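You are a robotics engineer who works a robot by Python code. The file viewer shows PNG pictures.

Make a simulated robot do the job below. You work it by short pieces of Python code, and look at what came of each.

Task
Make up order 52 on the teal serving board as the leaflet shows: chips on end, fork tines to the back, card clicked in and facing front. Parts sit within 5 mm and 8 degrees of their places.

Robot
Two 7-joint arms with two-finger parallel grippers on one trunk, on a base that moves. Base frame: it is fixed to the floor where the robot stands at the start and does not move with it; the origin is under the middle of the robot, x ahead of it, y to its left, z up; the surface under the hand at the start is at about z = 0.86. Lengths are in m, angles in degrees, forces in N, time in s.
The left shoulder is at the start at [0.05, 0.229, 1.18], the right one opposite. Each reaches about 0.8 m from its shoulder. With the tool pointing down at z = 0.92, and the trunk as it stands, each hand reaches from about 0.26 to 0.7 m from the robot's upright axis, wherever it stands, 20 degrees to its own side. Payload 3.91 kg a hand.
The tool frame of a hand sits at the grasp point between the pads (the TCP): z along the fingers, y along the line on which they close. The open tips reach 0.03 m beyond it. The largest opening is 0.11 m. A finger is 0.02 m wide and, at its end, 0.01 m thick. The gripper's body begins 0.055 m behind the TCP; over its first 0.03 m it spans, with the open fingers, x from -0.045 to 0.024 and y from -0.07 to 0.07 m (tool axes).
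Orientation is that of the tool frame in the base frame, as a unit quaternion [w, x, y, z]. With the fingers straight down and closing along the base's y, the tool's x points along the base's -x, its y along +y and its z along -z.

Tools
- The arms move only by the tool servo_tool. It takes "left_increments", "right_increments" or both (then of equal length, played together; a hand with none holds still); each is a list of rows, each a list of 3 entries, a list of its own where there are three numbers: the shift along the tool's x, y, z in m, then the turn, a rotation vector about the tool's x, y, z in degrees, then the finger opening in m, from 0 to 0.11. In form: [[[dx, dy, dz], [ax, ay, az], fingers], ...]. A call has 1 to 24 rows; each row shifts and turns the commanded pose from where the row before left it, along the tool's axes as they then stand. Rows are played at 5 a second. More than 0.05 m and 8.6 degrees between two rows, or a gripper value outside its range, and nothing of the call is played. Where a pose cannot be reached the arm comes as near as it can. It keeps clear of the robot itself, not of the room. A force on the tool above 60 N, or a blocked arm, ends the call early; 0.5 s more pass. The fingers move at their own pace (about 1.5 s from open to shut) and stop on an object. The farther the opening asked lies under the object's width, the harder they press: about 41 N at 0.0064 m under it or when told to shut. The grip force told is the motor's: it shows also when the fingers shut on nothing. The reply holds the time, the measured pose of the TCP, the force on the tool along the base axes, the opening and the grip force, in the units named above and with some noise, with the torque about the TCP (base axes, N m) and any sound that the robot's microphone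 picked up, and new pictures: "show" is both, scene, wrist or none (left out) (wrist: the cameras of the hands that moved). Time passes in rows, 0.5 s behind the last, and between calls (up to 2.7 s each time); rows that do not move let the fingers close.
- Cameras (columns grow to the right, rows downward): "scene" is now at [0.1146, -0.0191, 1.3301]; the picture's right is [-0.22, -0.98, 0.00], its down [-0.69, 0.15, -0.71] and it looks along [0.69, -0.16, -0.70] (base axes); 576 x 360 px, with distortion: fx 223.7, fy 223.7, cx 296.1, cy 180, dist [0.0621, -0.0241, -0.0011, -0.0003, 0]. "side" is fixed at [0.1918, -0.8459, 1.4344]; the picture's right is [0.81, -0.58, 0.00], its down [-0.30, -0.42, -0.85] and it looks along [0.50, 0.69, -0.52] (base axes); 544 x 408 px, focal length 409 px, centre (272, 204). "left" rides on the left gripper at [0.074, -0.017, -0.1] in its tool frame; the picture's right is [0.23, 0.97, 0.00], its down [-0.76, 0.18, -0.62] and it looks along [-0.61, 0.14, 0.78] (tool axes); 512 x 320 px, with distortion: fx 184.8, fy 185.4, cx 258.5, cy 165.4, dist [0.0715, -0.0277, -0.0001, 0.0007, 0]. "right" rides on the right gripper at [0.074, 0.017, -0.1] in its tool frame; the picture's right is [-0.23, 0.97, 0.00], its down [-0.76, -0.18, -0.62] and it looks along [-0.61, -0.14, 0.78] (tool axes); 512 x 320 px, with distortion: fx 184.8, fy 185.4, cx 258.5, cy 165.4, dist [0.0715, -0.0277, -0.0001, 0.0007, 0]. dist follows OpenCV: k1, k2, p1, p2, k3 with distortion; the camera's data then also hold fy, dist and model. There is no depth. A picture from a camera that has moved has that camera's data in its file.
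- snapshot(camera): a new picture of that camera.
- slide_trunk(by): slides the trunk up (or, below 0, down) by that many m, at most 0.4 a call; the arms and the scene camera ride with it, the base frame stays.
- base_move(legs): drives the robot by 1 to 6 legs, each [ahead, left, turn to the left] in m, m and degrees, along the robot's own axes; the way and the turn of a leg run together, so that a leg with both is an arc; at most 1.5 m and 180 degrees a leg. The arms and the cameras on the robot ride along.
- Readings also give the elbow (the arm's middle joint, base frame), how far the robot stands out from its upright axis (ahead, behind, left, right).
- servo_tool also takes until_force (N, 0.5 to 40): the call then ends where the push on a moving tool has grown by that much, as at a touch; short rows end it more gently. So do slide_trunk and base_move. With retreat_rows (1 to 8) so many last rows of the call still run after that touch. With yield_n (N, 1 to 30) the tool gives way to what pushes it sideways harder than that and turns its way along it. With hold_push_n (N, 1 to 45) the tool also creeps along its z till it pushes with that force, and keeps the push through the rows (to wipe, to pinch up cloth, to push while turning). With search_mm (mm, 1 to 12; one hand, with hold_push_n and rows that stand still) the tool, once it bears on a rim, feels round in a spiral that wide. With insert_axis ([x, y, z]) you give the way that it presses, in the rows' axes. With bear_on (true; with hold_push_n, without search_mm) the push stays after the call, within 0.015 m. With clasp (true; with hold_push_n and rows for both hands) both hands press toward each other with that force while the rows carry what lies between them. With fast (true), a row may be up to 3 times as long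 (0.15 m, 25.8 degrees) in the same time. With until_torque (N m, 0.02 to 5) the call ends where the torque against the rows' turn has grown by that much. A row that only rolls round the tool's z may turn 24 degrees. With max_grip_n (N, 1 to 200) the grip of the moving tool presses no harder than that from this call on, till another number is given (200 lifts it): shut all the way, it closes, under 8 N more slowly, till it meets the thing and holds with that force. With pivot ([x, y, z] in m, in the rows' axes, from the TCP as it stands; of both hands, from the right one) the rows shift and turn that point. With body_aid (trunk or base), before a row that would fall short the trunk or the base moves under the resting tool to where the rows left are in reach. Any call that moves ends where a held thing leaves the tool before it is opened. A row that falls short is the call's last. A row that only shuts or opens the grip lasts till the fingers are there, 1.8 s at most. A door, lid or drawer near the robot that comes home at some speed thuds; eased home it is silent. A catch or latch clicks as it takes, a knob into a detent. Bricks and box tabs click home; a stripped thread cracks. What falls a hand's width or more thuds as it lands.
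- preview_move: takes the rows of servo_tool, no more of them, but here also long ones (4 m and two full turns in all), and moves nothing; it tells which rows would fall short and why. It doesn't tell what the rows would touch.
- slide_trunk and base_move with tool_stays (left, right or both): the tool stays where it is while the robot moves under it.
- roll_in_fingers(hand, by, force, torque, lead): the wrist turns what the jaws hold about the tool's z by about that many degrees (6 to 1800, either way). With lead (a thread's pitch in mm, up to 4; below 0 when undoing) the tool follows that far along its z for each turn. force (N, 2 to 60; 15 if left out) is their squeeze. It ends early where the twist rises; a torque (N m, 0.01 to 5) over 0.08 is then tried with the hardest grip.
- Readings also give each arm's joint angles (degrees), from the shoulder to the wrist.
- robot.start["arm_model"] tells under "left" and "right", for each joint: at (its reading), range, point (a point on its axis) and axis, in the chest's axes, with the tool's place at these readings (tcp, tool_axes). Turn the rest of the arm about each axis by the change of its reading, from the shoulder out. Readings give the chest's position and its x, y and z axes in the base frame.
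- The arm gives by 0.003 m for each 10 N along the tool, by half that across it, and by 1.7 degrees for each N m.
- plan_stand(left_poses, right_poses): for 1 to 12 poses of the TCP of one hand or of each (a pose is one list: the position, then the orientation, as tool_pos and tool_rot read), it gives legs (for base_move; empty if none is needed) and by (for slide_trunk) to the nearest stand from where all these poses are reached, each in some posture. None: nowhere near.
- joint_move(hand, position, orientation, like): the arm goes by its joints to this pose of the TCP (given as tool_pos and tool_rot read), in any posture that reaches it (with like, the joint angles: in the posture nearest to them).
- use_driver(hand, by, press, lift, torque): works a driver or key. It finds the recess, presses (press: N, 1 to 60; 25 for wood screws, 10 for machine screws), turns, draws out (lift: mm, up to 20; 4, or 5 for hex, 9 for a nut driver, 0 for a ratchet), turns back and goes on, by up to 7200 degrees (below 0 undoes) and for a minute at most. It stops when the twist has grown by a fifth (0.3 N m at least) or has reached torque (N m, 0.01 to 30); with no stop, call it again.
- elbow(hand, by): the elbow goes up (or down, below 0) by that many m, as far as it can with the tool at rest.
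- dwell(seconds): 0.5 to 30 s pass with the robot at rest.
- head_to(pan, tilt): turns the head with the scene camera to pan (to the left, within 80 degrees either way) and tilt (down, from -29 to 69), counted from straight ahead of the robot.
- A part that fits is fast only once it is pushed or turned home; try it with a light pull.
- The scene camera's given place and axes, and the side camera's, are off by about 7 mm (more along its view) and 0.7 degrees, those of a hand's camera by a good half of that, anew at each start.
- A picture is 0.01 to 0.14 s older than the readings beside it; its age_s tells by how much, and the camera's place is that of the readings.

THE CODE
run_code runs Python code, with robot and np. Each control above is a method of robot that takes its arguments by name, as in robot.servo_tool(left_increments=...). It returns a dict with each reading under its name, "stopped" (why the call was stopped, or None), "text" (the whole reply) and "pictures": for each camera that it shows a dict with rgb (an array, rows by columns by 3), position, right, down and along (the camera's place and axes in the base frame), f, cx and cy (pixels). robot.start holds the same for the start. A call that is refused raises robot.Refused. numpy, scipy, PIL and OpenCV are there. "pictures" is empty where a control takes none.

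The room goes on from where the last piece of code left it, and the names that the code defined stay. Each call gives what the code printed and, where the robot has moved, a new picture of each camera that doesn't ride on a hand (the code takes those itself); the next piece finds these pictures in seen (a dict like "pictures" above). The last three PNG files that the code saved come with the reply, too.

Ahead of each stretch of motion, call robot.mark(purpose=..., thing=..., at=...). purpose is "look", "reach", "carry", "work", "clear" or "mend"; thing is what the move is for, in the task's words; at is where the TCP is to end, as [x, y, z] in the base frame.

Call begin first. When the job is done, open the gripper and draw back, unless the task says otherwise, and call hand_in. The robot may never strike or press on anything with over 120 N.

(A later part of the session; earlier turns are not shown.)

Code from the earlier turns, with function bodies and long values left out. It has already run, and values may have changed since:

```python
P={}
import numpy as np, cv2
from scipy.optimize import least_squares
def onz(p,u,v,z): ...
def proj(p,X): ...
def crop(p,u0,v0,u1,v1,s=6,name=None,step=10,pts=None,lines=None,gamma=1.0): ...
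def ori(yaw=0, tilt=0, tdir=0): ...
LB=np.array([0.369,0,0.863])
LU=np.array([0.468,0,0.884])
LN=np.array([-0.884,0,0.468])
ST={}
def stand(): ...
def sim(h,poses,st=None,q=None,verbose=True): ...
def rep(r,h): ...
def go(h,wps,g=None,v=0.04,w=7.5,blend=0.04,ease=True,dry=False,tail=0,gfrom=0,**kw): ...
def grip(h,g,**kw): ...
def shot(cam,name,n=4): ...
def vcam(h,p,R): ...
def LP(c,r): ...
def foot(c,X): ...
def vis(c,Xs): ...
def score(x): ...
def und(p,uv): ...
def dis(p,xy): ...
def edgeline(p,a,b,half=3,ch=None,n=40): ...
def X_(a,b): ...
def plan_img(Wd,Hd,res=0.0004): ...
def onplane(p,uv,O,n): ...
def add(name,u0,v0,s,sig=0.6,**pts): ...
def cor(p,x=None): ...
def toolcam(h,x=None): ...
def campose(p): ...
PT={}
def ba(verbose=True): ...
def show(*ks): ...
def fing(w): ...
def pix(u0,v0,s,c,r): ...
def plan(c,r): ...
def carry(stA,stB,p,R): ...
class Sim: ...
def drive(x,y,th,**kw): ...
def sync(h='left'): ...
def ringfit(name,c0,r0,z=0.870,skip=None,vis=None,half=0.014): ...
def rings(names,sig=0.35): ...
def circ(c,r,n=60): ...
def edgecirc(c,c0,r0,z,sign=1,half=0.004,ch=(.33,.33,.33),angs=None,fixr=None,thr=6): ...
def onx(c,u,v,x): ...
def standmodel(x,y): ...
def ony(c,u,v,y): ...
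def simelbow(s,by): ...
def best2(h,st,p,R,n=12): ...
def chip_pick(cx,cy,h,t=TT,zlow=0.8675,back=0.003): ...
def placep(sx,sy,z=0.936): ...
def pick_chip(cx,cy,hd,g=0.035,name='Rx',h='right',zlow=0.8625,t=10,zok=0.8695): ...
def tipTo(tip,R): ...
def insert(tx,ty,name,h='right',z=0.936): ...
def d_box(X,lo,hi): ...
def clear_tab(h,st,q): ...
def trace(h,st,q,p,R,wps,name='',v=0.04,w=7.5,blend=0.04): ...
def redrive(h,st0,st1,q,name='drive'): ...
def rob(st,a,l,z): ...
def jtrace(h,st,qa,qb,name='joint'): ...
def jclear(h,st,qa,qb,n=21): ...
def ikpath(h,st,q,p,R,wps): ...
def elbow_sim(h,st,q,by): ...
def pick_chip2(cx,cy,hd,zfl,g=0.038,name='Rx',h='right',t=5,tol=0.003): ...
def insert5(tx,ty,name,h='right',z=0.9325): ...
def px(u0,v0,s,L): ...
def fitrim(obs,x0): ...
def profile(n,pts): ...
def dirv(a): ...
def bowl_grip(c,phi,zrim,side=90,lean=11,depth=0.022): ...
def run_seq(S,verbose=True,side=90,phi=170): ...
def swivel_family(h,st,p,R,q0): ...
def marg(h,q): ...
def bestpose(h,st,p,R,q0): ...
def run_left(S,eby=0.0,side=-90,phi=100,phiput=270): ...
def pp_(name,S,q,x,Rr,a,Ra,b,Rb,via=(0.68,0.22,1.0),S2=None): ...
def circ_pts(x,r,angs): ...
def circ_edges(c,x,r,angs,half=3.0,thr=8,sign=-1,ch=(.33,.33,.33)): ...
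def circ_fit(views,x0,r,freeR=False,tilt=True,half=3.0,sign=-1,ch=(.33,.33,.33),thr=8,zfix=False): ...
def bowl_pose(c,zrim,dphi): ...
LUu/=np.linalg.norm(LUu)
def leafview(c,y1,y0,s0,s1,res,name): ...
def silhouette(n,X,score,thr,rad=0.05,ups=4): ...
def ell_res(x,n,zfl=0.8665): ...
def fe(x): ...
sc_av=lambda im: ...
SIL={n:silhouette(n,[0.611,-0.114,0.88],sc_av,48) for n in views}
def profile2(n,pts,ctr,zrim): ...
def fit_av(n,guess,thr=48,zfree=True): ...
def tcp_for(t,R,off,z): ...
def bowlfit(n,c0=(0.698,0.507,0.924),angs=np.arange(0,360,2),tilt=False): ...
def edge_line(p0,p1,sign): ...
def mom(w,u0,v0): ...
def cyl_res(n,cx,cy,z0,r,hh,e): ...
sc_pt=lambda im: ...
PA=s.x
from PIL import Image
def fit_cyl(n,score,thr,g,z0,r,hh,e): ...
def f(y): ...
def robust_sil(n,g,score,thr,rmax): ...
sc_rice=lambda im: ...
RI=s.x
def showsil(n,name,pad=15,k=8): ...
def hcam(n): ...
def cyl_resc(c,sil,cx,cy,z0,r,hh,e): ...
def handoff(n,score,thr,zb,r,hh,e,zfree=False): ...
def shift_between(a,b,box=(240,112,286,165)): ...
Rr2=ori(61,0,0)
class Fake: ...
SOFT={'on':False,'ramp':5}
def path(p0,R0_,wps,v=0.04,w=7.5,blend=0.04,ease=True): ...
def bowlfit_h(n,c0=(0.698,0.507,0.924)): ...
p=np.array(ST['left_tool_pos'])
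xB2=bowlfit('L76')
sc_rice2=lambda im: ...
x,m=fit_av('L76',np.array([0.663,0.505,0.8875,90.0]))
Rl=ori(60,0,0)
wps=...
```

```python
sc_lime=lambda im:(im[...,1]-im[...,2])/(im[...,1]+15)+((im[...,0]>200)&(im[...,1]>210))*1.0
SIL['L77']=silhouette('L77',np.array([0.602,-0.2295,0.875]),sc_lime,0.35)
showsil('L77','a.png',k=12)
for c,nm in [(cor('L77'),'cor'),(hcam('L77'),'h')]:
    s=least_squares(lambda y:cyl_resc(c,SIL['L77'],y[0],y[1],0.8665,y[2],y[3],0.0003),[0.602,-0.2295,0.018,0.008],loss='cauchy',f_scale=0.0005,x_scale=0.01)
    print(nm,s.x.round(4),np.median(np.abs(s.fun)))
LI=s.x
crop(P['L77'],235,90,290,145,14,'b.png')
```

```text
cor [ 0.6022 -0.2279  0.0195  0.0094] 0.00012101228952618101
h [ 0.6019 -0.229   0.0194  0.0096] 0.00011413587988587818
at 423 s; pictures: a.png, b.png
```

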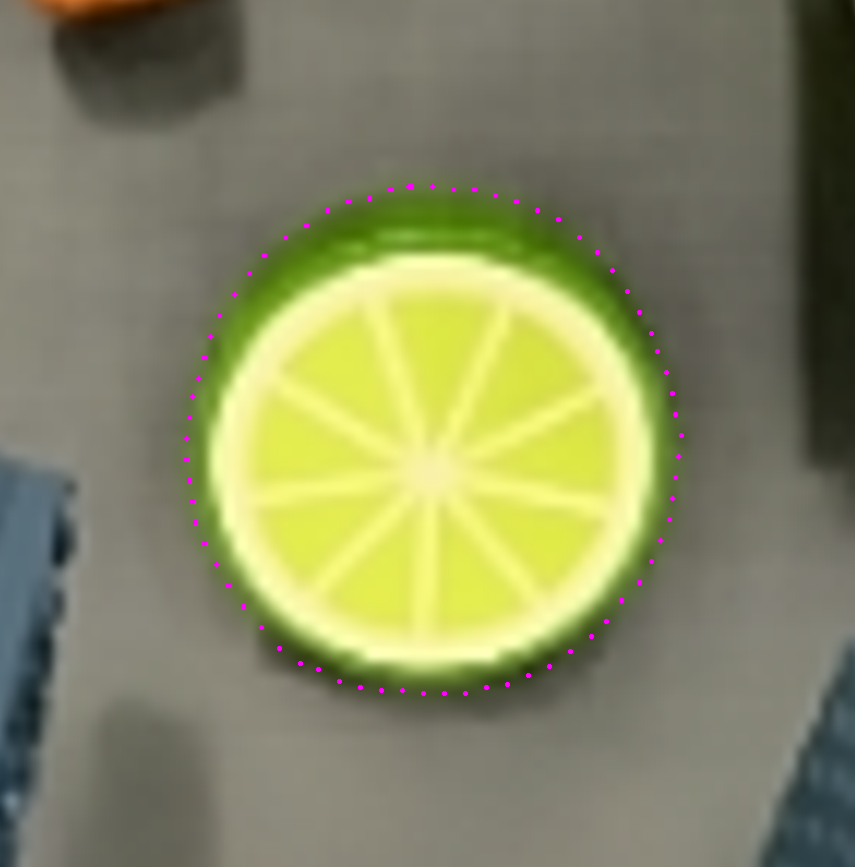

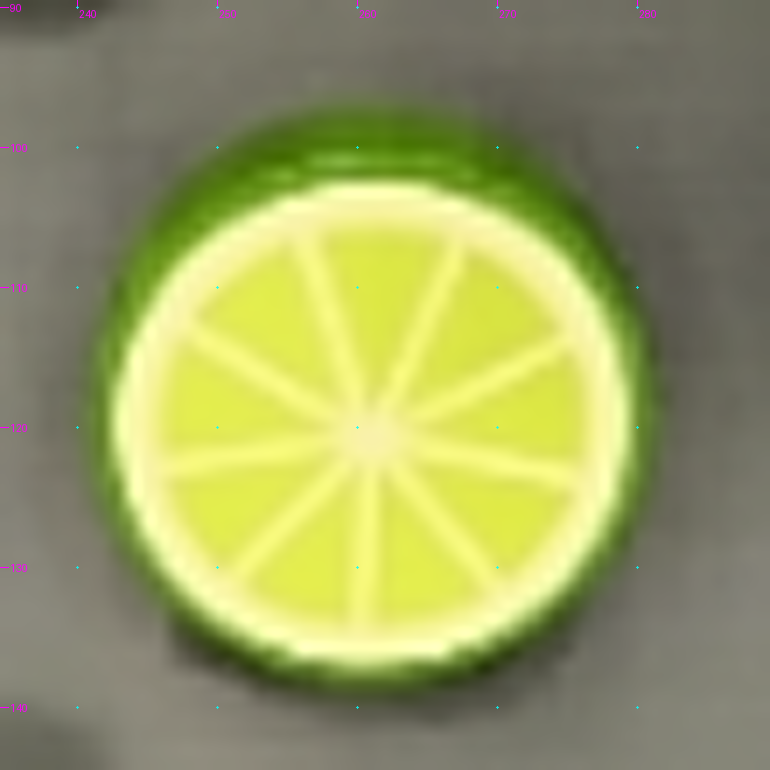

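```python
sync('left')
r=go('left',[(np.array([0.6020,-0.2288,0.904]),Rl)],v=0.02)
sync('left')
r=go('left',[(np.array([0.6020,-0.2288,0.8972]),Rl)],v=0.0025,ease=False,until_force=3)
shot('left','L78',3)
print(handoff('L78',sc_lime,0.35,0.031,LI[2],LI[3],0.0003),handoff('L78',sc_lime,0.35,0.031,LI[2],LI[3],0.0003,True))
Image.fromarray(P['L78']['rgb']).resize((1024,640)).save('a.png')
```

```text
t 424.2 left pos [ 0.6013 -0.2284  0.9044] z [ 0.    -0.004 -1.   ] y [-0.865  0.501 -0.002] F [0.3, -0.3, 0.4] T [0.0, -0.02, -0.02] w 0.0502 gf 0.0
   q [61.7, 21.6, -73.3, 62.4, -115.8, 82.3, -37.1] elb [0.5478, 0.066, 1.1407] leaf 0.103 stand [  0.097   0.051 -44.38    1.276] stop None ["left joints allow a turn about the tool's z of: [140.0, -230.0]", 'stops so far: 1, the hardest at 78 N']
   miss mm [-0.7  0.4  0.4] deg 0.27
t 425.3 left pos [ 0.6015 -0.2284  0.8981] z [ 0.    -0.004 -1.   ] y [-0.87   0.494 -0.002] F [0.0, 1.3, -0.3] T [0.04, 0.0, -0.01] w 0.0502 gf 0.1
   q [61.2, 21.1, -73.5, 61.6, -116.1, 81.6, -36.8] elb [0.5495, 0.0601, 1.1388] leaf 0.104 stand [  0.097   0.051 -44.38    1.276] stop None ["left joints allow a turn about the tool's z of: [130.0, -230.0]", 'stops so far: 1, the hardest at 78 N']
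   miss mm [-0.5  0.4  0.9] deg 0.49
(array([ 0.0003, -0.0008,  0.031 ]), np.float64(0.00025)) (array([-0.0009, -0.0002,  0.0331]), np.float64(0.0001))
at 425 s; pictures: scene, side, a.png
```

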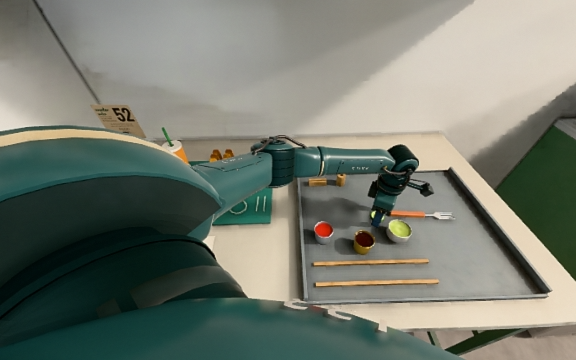

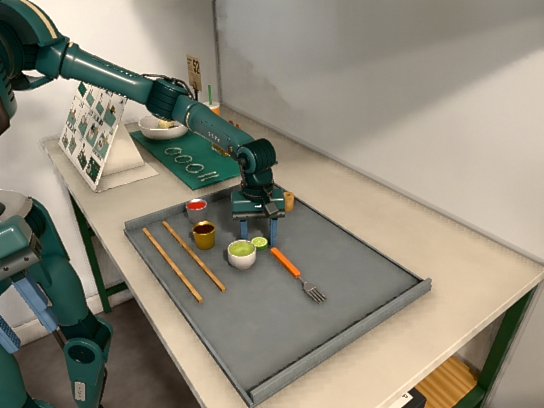

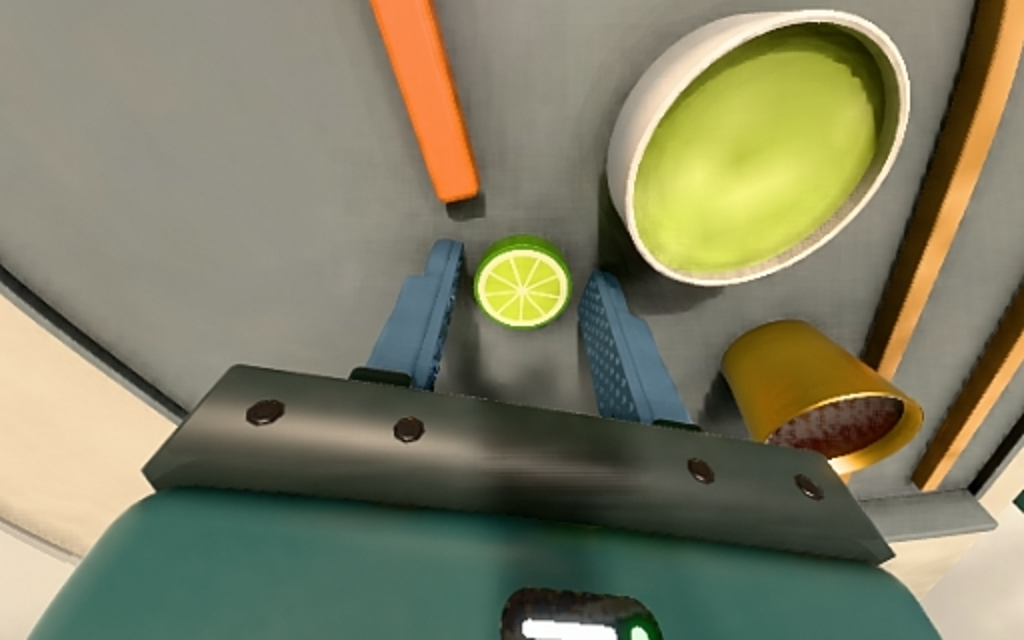

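```python
r=grip('left',0.0,max_grip_n=10)
shot('left','L79',2)
robot.mark(purpose='carry',thing='lime slice',at=[0.720,0.478,0.936])
sync('left'); SOFT['ramp']=2
p=np.array(ST['left_tool_pos'])
if ST['left_gripper_force']>6 and ST['left_width']>0.033:
    r=go('left',[(p+np.array([0,0,0.05]),Rl)],v=0.02)
    shot('left','L80',3)
    print(shift_between('L79','L80',box=(245,125,280,160)))
    print(handoff('L80',sc_lime,0.35,0.032,LI[2],LI[3],0.0003))
    Image.fromarray(P['L80']['rgb']).resize((1024,640)).save('a.png')
```

```text
t 426.7 left pos [ 0.6014 -0.2285  0.8982] z [ 0.    -0.004 -1.   ] y [-0.87   0.494 -0.002] F [0.2, -0.5, -0.8] T [0.0, 0.01, 0.02] w 0.0363 gf 7.5
   q [61.2, 21.1, -73.5, 61.6, -116.1, 81.6, -36.7] elb [0.5495, 0.0601, 1.1388] leaf 0.104 stand [  0.097   0.051 -44.38    1.276] stop None ["left joints allow a turn about the tool's z of: [130.0, -230.0]", 'stops so far: 1, the hardest at 78 N']
t 428.0 left pos [ 0.6014 -0.2275  0.9497] z [ 0.003 -0.001 -1.   ] y [-0.865  0.501 -0.003] F [0.2, -0.7, -0.5] T [0.02, -0.05, 0.0] w 0.0363 gf 7.3
   q [65.1, 23.8, -72.2, 68.0, -113.8, 87.7, -34.6] elb [0.5571, 0.0701, 1.1618] leaf 0.103 stand [  0.097   0.051 -44.38    1.276] stop None ["left joints allow a turn about the tool's z of: [140.0, -230.0]", 'stops so far: 1, the hardest at 78 N']
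   miss mm [0.1 2.5 1.4] deg 0.19
(0.0, 0.0, 0.98)
(array([-0.0004,  0.0002,  0.032 ]), np.float64(0.00053))
at 428 s; pictures: scene, side, a.png
```

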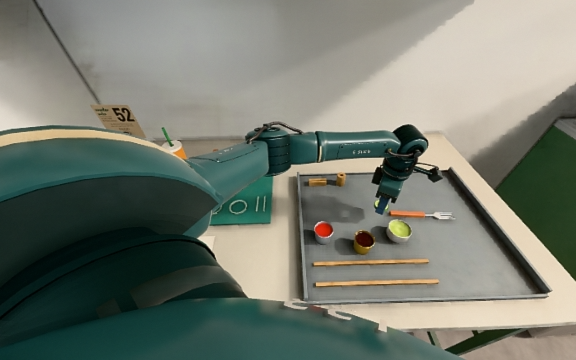

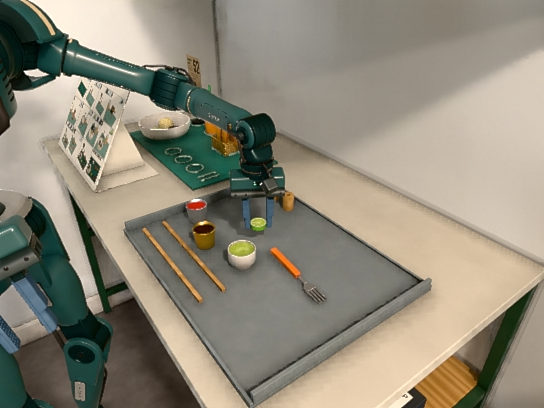

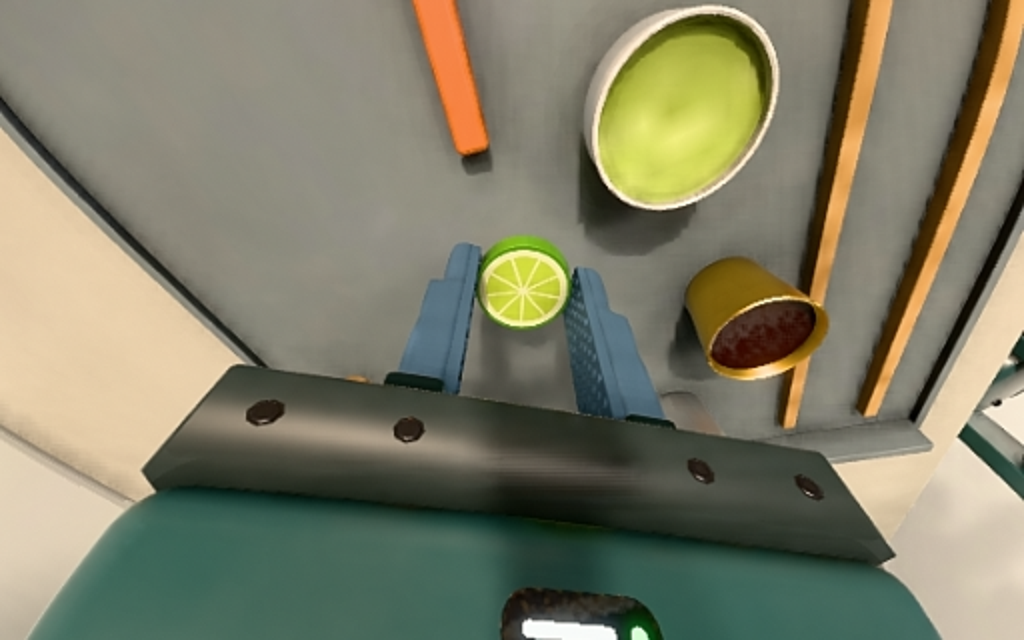

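```python
sync('left'); SOFT['ramp']=3
Rl2=ori(85,0,0)
tgt=np.array([0.6978+0.0222,0.508-0.0305,0.968])
wps=[(np.array([0.625,-0.18,1.0]),None),(np.array([0.695,0.05,1.03]),None),(np.array([0.715,0.42,1.005]),Rl2),(tgt,Rl2)]
go('left',wps,v=0.042,dry=True)
r=go('left',wps,v=0.042)
shot('left','L81',4)
print(shift_between('L80','L81',box=(245,125,280,160)))
Image.fromarray(P['L81']['rgb']).resize((1024,640)).save('a.png')
xB=bowlfit('L81'); xBh=bowlfit_h('L81')
```

```text
sim n 21 err 0.0002 marg 21 leaf 0.036 q [  52.  106.  -97.   66.  -59.   57. -101.] elbow [0.467 0.434 1.315]
every row is in reach
t 432.6 left pos [0.7201 0.4785 0.9671] z [-0.006  0.003 -1.   ] y [-0.996  0.089  0.006] F [0.8, -0.1, -0.3] T [0.02, -0.01, -0.02] w 0.0363 gf 7.4
   q [50.5, 105.8, -95.7, 65.5, -58.3, 56.8, -101.4] elb [0.4702, 0.4323, 1.3131] leaf 0.089 stand [  0.097   0.049 -44.38    1.274] stop None ["left joints allow a turn about the tool's z of: [70.0, -280.0]", 'stops so far: 1, the hardest at 78 N']
   miss mm [ 0.1  1.  -0.9] deg 0.38
(0.0, 0.0, 0.94)
bowl [0.6985 0.5073 0.9236] [-0. -0.] [130] 0.11
bowl(h) [0.6986 0.5073 0.9232] [131] 0.17
at 433 s; pictures: scene, side, a.png
```

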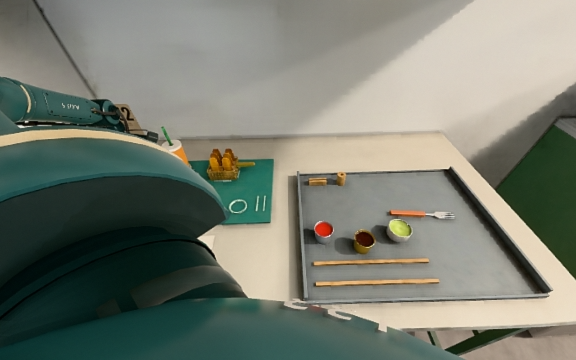

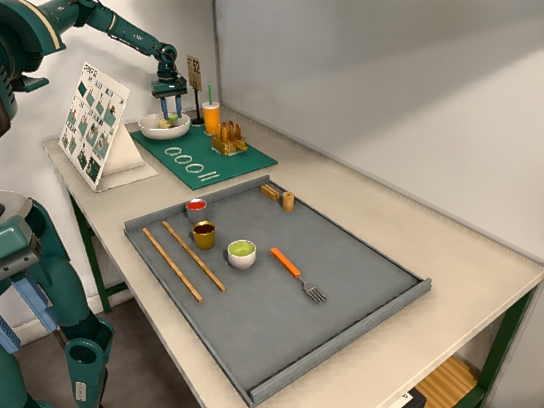

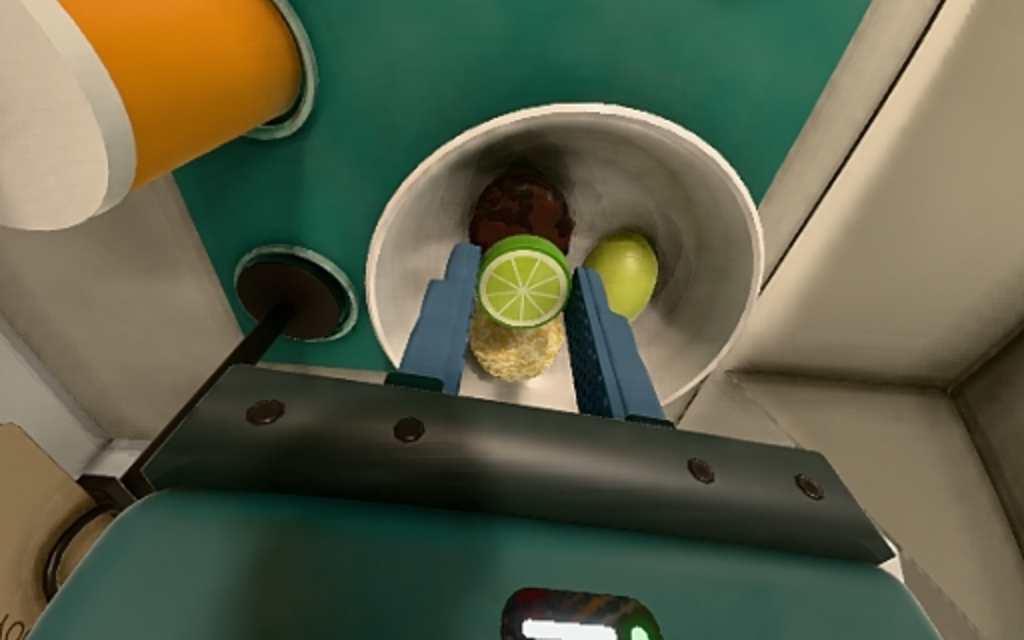

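```python
offL=np.array([-0.0004,0,0]); relL=np.array([0.0223,-0.0305])
pT=tcp_for([*(xBh[:2]+relL),0],Rl2,offL,0.9445)
sync('left'); SOFT['ramp']=2
r=go('left',[(pT,Rl2)],v=0.015)
shot('left','L82',3)
xBh=bowlfit_h('L82'); p,R=P['L82']['pose']['left']; e_=relL-((p+R@(offL+[0,0,0.03]))[:2]-xBh[:2]); print('err',e_)
if np.linalg.norm(e_)<0.005:
    sync('left'); p=np.array(ST['left_tool_pos']); d_=np.r_[e_*0.8,0]
    r=go('left',[(p+d_+[0,0,-0.004],Rl2),(p+d_+[0,0,-0.014],Rl2)],v=0.002,ease=False,blend=0.002,until_force=1.5)
    shot('left','L83',3)
    xBh=bowlfit_h('L83'); p,R=P['L83']['pose']['left']; print('lime rel',(p+R@(offL+[0,0,0.03]))[:2]-xBh[:2], shift_between('L82','L83',box=(245,125,280,160)))
    Image.fromarray(P['L83']['rgb']).resize((1024,640)).save('a.png')
```

```text
t 433.9 left pos [0.7205 0.4751 0.9458] z [ 0.006 -0.003 -1.   ] y [-0.997  0.083 -0.006] F [0.7, -0.6, -0.5] T [0.0, -0.04, 0.0] w 0.0363 gf 7.7
   q [50.6, 103.4, -99.2, 64.0, -55.3, 53.4, -102.4] elb [0.4769, 0.428, 1.3062] leaf 0.079 stand [  0.097   0.049 -44.38    1.274] stop None ["left joints allow a turn about the tool's z of: [70.0, -280.0]", 'stops so far: 1, the hardest at 78 N']
   miss mm [-0.4 -1.3  1.3] deg 0.42
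bowl(h) [0.6983 0.507  0.9238] [141] 0.2
err [-8.43747013e-05  1.08295569e-03]
t 435.9 left pos [0.7194 0.4754 0.9339] z [-0.004 -0.004 -1.   ] y [-0.997  0.083  0.004] F [-0.5, 0.5, 0.6] T [0.0, 0.0, -0.01] w 0.0363 gf 7.5
   q [50.3, 101.9, -100.9, 63.0, -53.9, 52.3, -103.1] elb [0.4786, 0.4239, 1.3014] leaf 0.075 stand [  0.097   0.049 -44.38    1.274] stop stopped in row 8 (left hand): the force on the tool changed by as much as was asked; the commanded pose now lies on the row's line, as far along as the tool got ["left joints allow a turn about the tool's z of: [70.0, -280.0]", 'stops so far: 1, the hardest at 78 N', "stopped in row 8 (left hand): the force on the tool changed by as much as was asked; the commanded pose now lies on the row's line, as far along as the tool got"]
   miss mm [-1.2  0.6  2.7] deg 0.41
bowl(h) [0.6986 0.5078 0.9232] [112] 0.2
lime rel [ 0.02070716 -0.0321068 ] (0.0, 0.0, 0.99)
at 436 s; pictures: scene, side, a.png
```

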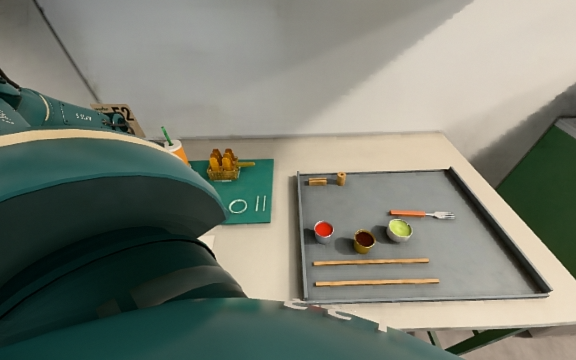

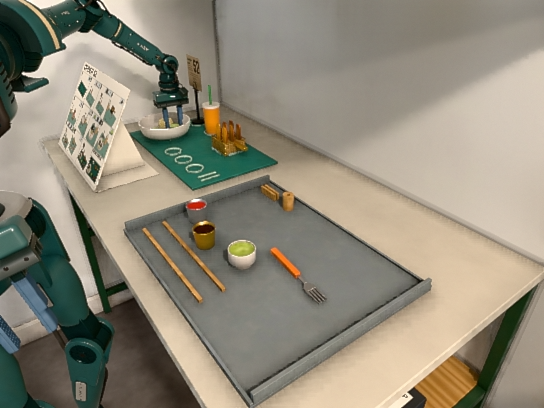

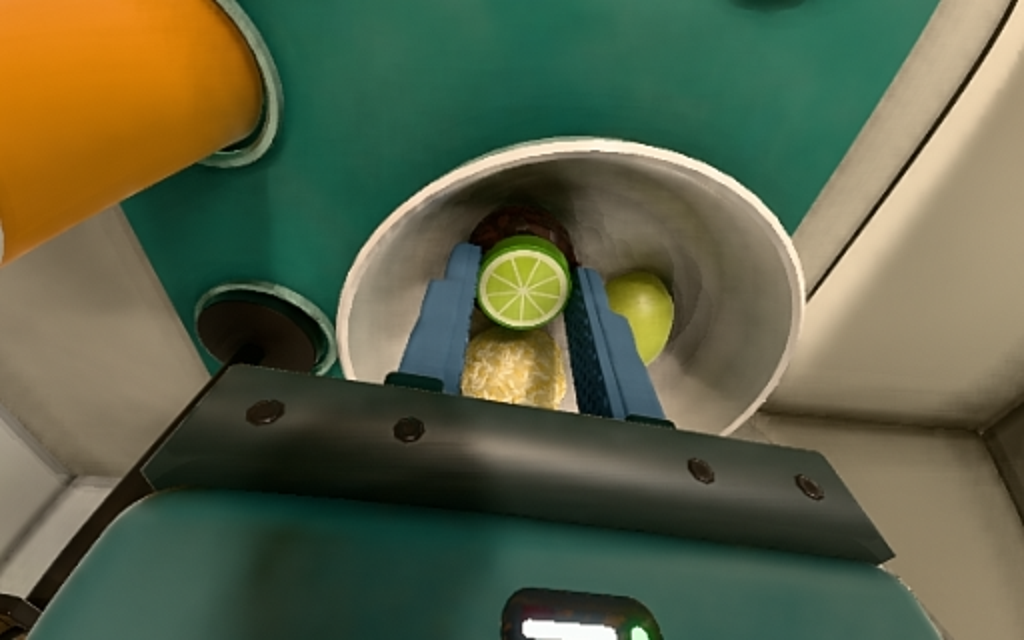

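```python
robot.mark(purpose='clear',thing='lime slice',at=[0.72,0.476,1.0])
grip('left',0.047)
sync('left'); SOFT['ramp']=2
p=np.array(ST['left_tool_pos'])
r=go('left',[(p+np.array([0,0,0.066]),Rl2)],v=0.03)
shot('left','L84',4)
xB2=bowlfit('L84')
Image.fromarray(P['L84']['rgb']).resize((1024,640)).save('a.png')
crop(P['L84'],220,60,330,170,8,'b.png')
```

```text
t 436.6 left pos [0.7196 0.4752 0.9348] z [-0.004 -0.004 -1.   ] y [-0.997  0.083  0.004] F [0.0, -0.7, -0.6] T [0.01, -0.01, 0.0] w 0.0476 gf 0.1
   q [50.3, 101.9, -101.0, 62.7, -53.6, 52.4, -103.3] elb [0.4818, 0.4249, 1.3002] leaf 0.075 stand [  0.097   0.049 -44.38    1.274] stop None ["left joints allow a turn about the tool's z of: [70.0, -280.0]", 'stops so far: 1, the hardest at 78 N']
t 438.0 left pos [0.7208 0.4746 1.0008] z [ 0.003 -0.003 -1.   ] y [-0.996  0.09  -0.003] F [-0.6, 0.7, -0.3] T [-0.03, -0.02, 0.0] w 0.0476 gf 0.0
   q [48.8, 109.6, -89.7, 68.8, -60.3, 60.2, -99.7] elb [0.4553, 0.4377, 1.3336] leaf 0.107 stand [  0.097   0.049 -44.38    1.274] stop None ["left joints allow a turn about the tool's z of: [70.0, -330.0]", 'stops so far: 1, the hardest at 78 N']
   miss mm [ 0.8 -0.3 -0.5] deg 0.30
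bowl [0.698  0.5085 0.9236] [-0. -0.] [146] 0.11
at 438 s; pictures: scene, side, a.png, b.png
```

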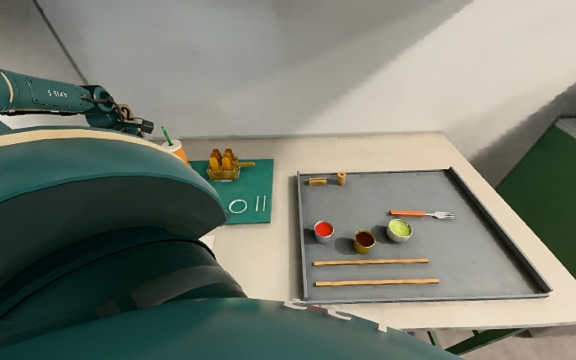

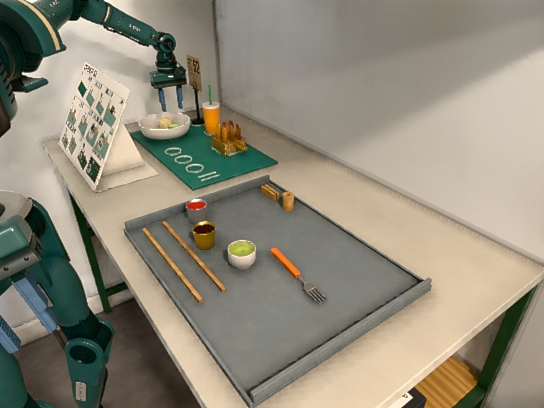

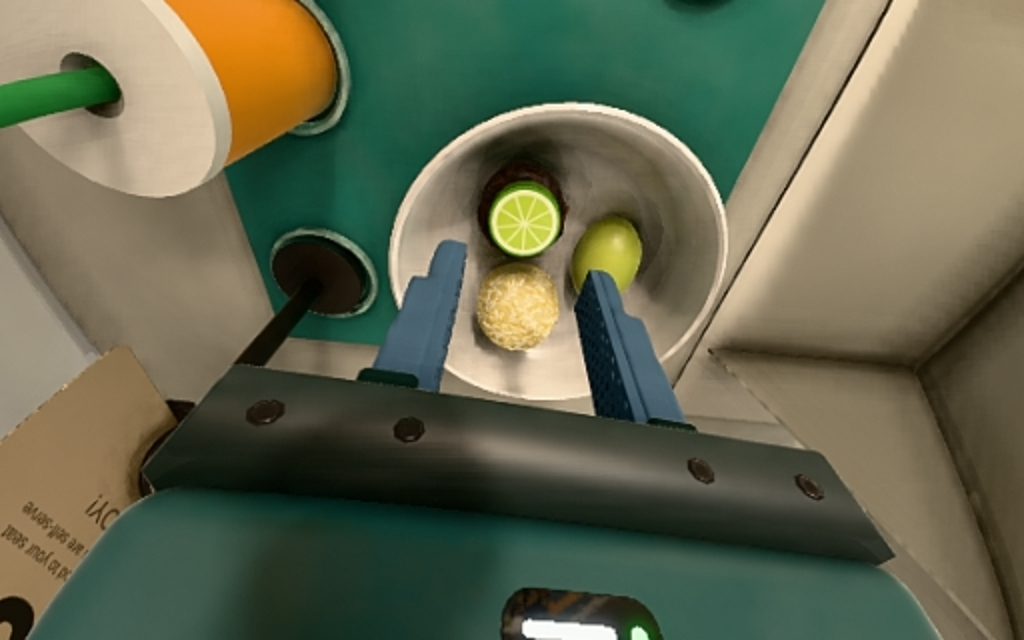

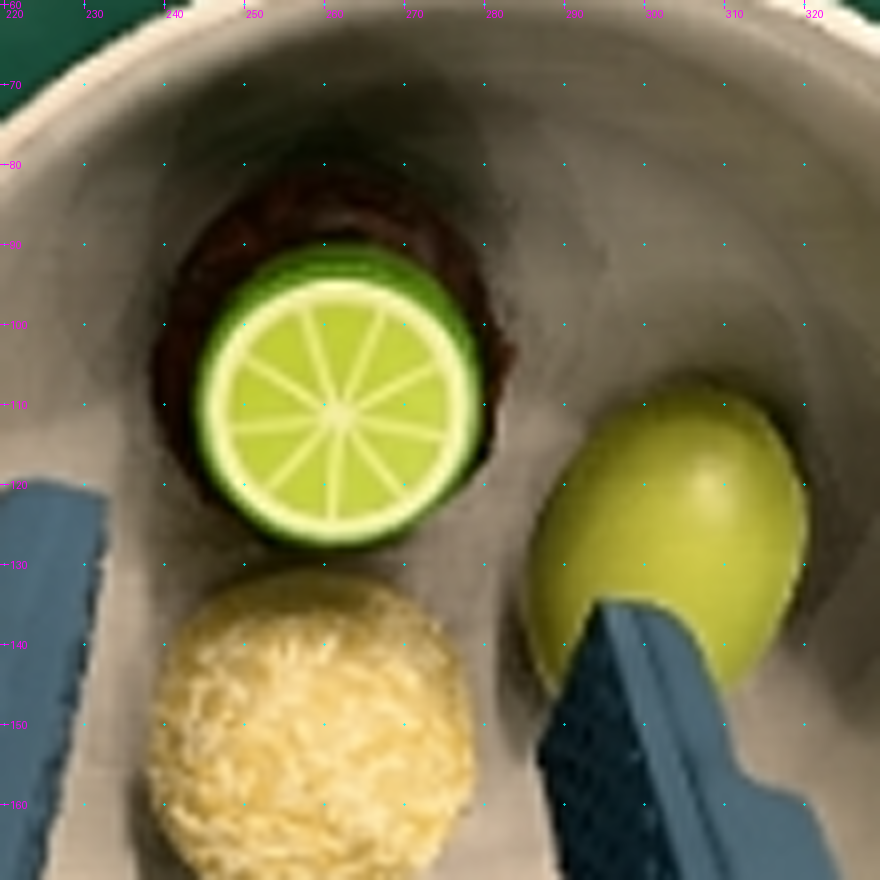

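```python
print('lime rel',(onz(cor('L84'),261.7,111.2,0.912)[:2]-xB2[:2]).round(4))
print(LB,LU,LN,LUu)
```

```text
lime rel [ 0.0212 -0.0329]
(c, y1, y0, s0, s1, res, name)
[0.369 0.    0.863] [0.468 0.    0.884] [-0.884  0.     0.468] [0.5029256  0.         0.86432971]
at 438 s; pictures: none, as the robot has not moved
```

```python
print({k:np.round(v,3) for k,v in PT.items() if k.startswith('l')})
ctr=PT['lBR']+LUu*0.15; ctr=ctr.copy(); ctr[1]=0.36
cand=[]
for n in P:
    try:
        c=cor(n); d=ctr-np.array(c['position']); uv=proj(c,ctr)[0]
        if d@np.array(c['along'])>0 and 0<uv[0]<c['rgb'].shape[1] and 0<uv[1]<c['rgb'].shape[0] and d@LN<0:
            cand.append((c['f']/np.linalg.norm(d)*(-(d@LN)/np.linalg.norm(d))**0.5,n,np.linalg.norm(d).round(3),uv.round()))
    except Exception as e: pass
cand.sort(reverse=True); print(cand[:10])
```

```text
{'lBR': array([0.369, 0.247, 0.863]), 'lTR': array([0.52 , 0.248, 1.123]), 'lbb': array([0.562, 0.25 , 0.858]), 'lime': array([ 0.602, -0.229,  0.875])}
[(np.float64(431.4182952947085), 'left', np.float64(0.311), array([408., 127.])), (np.float64(395.4422951217114), 'S13', np.float64(0.509), array([223., 275.])), (np.float64(395.43120286554665), 'S11', np.float64(0.509), array([223., 275.])), (np.float64(395.3284639415746), 'S12', np.float64(0.51), array([223., 275.])), (np.float64(392.6739054365185), 'S6', np.float64(0.517), array([222., 268.])), (np.float64(392.47011514892375), 'S5', np.float64(0.517), array([221., 268.])), (np.float64(392.08334189275206), 'S7', np.float64(0.517), array([222., 268.])), (np.float64(353.1688837998185), 'leaf', np.float64(0.577), array([339., 161.])), (np.float64(352.4819335334592), 'L1', np.float64(0.386), array([371.,  99.])), (np.float64(349.6888468452953), 'S10', np.float64(0.552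), array([148., 291.]))]
at 438 s; pictures: none, as the robot has not moved
```

```python
for n,nm in [('left','a.png'),('S5','b.png'),('L1','c.png')]:
    try: leafview(cor(n),0.72,0.24,0.0,0.31,0.0004,nm)
    except Exception as e: print(n,e)
print(list(P.keys())[:30])
```

```text
['scene', 'side', 'left', 'right', 'leaf', 'L1', 'S1', 'R1', 'L2', 'S2', 'side2', 'L3', 'L4', 'S3', 'side3', 'R3', 'L5', 'S4', 'L6', 'side4', 'L7', 'S5', 'L8', 'S6', 'L9', 'L10', 'L11', 'L12', 'L13', 'S7']
at 438 s; pictures: a.png, b.png, c.png
```

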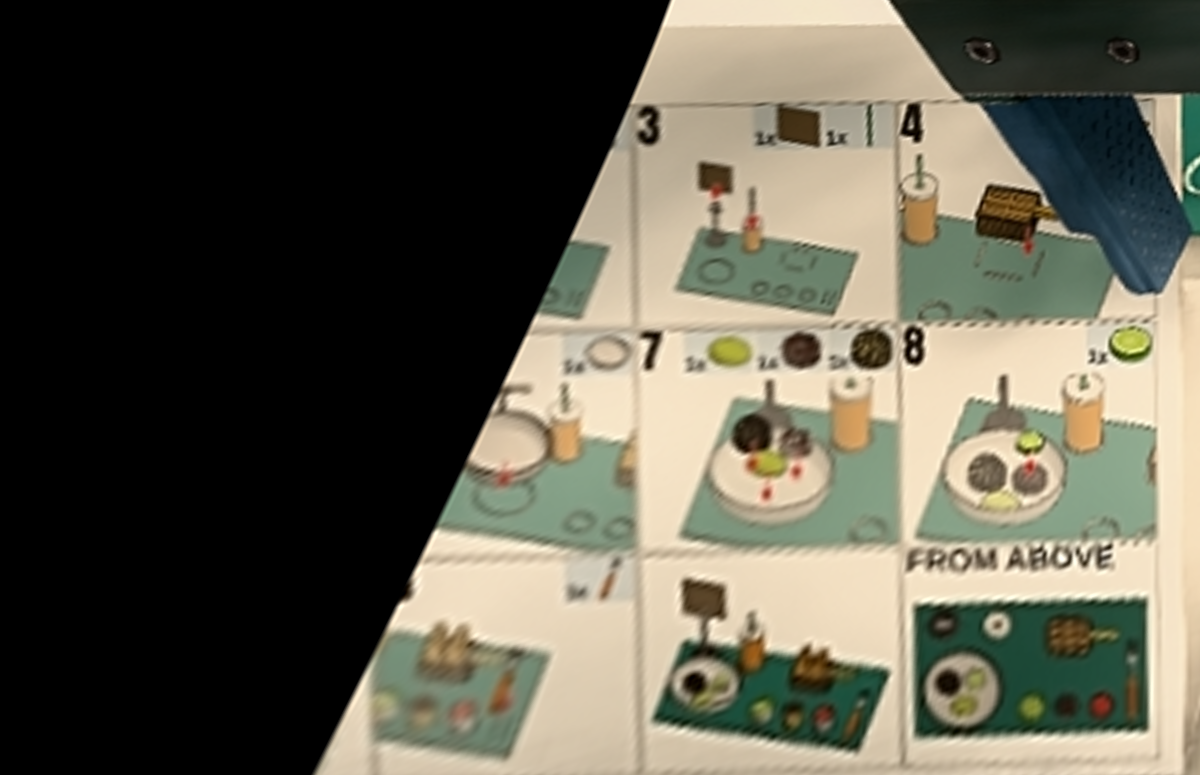

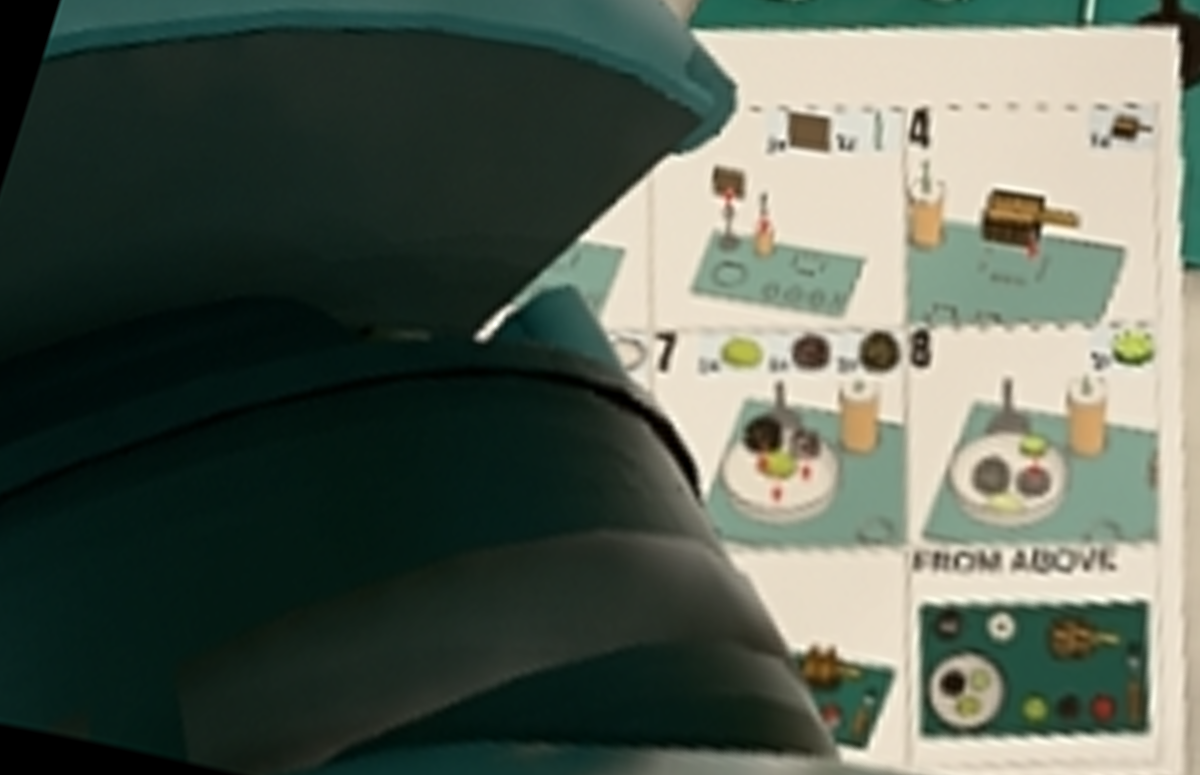

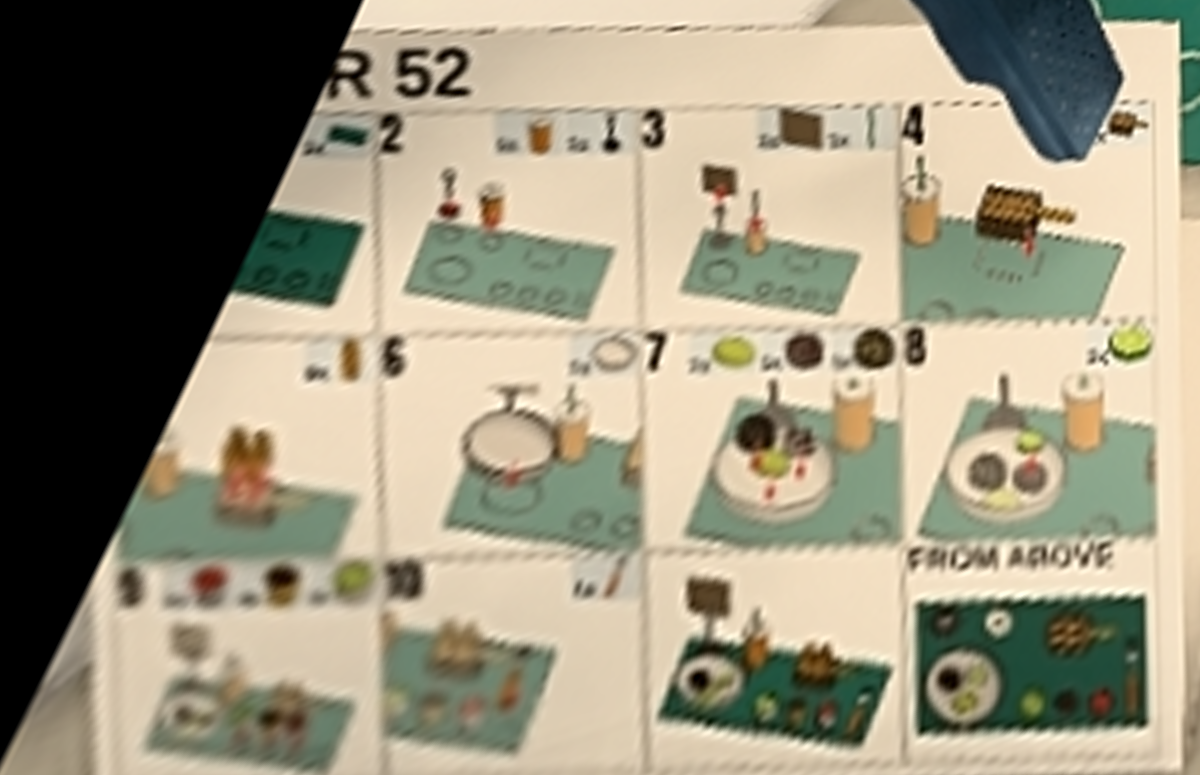

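```python
shot('side','side31',4); shot('scene','S28',4)
crop(P['side31'],175,190,265,280,10,'a.png')
crop(P['S28'],305,210,420,262,10,'b.png')
crop(P['L80'],280,0,430,200,5,'c.png')
print([ (n,np.round(proj(cor(n),np.array([0.5352,-0.0575,0.9]))[0])) for n in P if n[0] in 'LR' and n[1:].isdigit() and np.linalg.norm(np.array(P[n]['position'])-[0.5352,-0.0575,0.9])<0.3 and (np.array([0.5352,-0.0575,0.9])-P[n]['position'])@np.array(P[n]['along'])>0.05])
```

```text
[('R5', array([-87., 107.])), ('R6', array([-108.,  155.])), ('R7', array([-131.,  186.])), ('R8', array([159., 190.])), ('R9', array([159., 190.])), ('R10', array([146., 213.])), ('R11', array([146., 213.])), ('R12', array([164., 171.])), ('R18', array([297., 205.])), ('R19', array([301., 223.])), ('R23', array([229.,  57.])), ('R24', array([227.,  82.])), ('R25', array([218.,  83.])), ('R26', array([227.,  49.])), ('R27', array([458.,  93.])), ('R28', array([293., 207.])), ('R29', array([294., 222.])), ('R33', array([179., -75.])), ('R34', array([164., -73.])), ('R35', array([118., -47.])), ('R36', array([189., -59.])), ('R37', array([179., -57.])), ('R38', array([231.,  11.])), ('R39', array([449.,  98.])), ('R40', array([293., 207.])), ('R41', array([295., 222.])), ('L47', array([271., 195.])), ('L48', array([276., 242.])), ('L49', array([276., 242.])), ('L50', array([274., 197.])), ('L62', array([481., -43.])), ('L63', array([634., -87.])), ('L64', array([635., -87.])), ('L65', array([485., -41.])), ('L66', array([ 190., -356.])), ('L67', array([ 190., -357.])), ('L68', array([ 464., -169.])), ('L71', array([ 519., -245.])), ('L72', array([ 519., -245.])), ('L77', array([348., 229.])), ('L78', array([361., 266.])), ('L79', array([361., 267.])), ('L80', array([346., 223.]))]
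at 438 s; pictures: a.png, b.png, c.png
```

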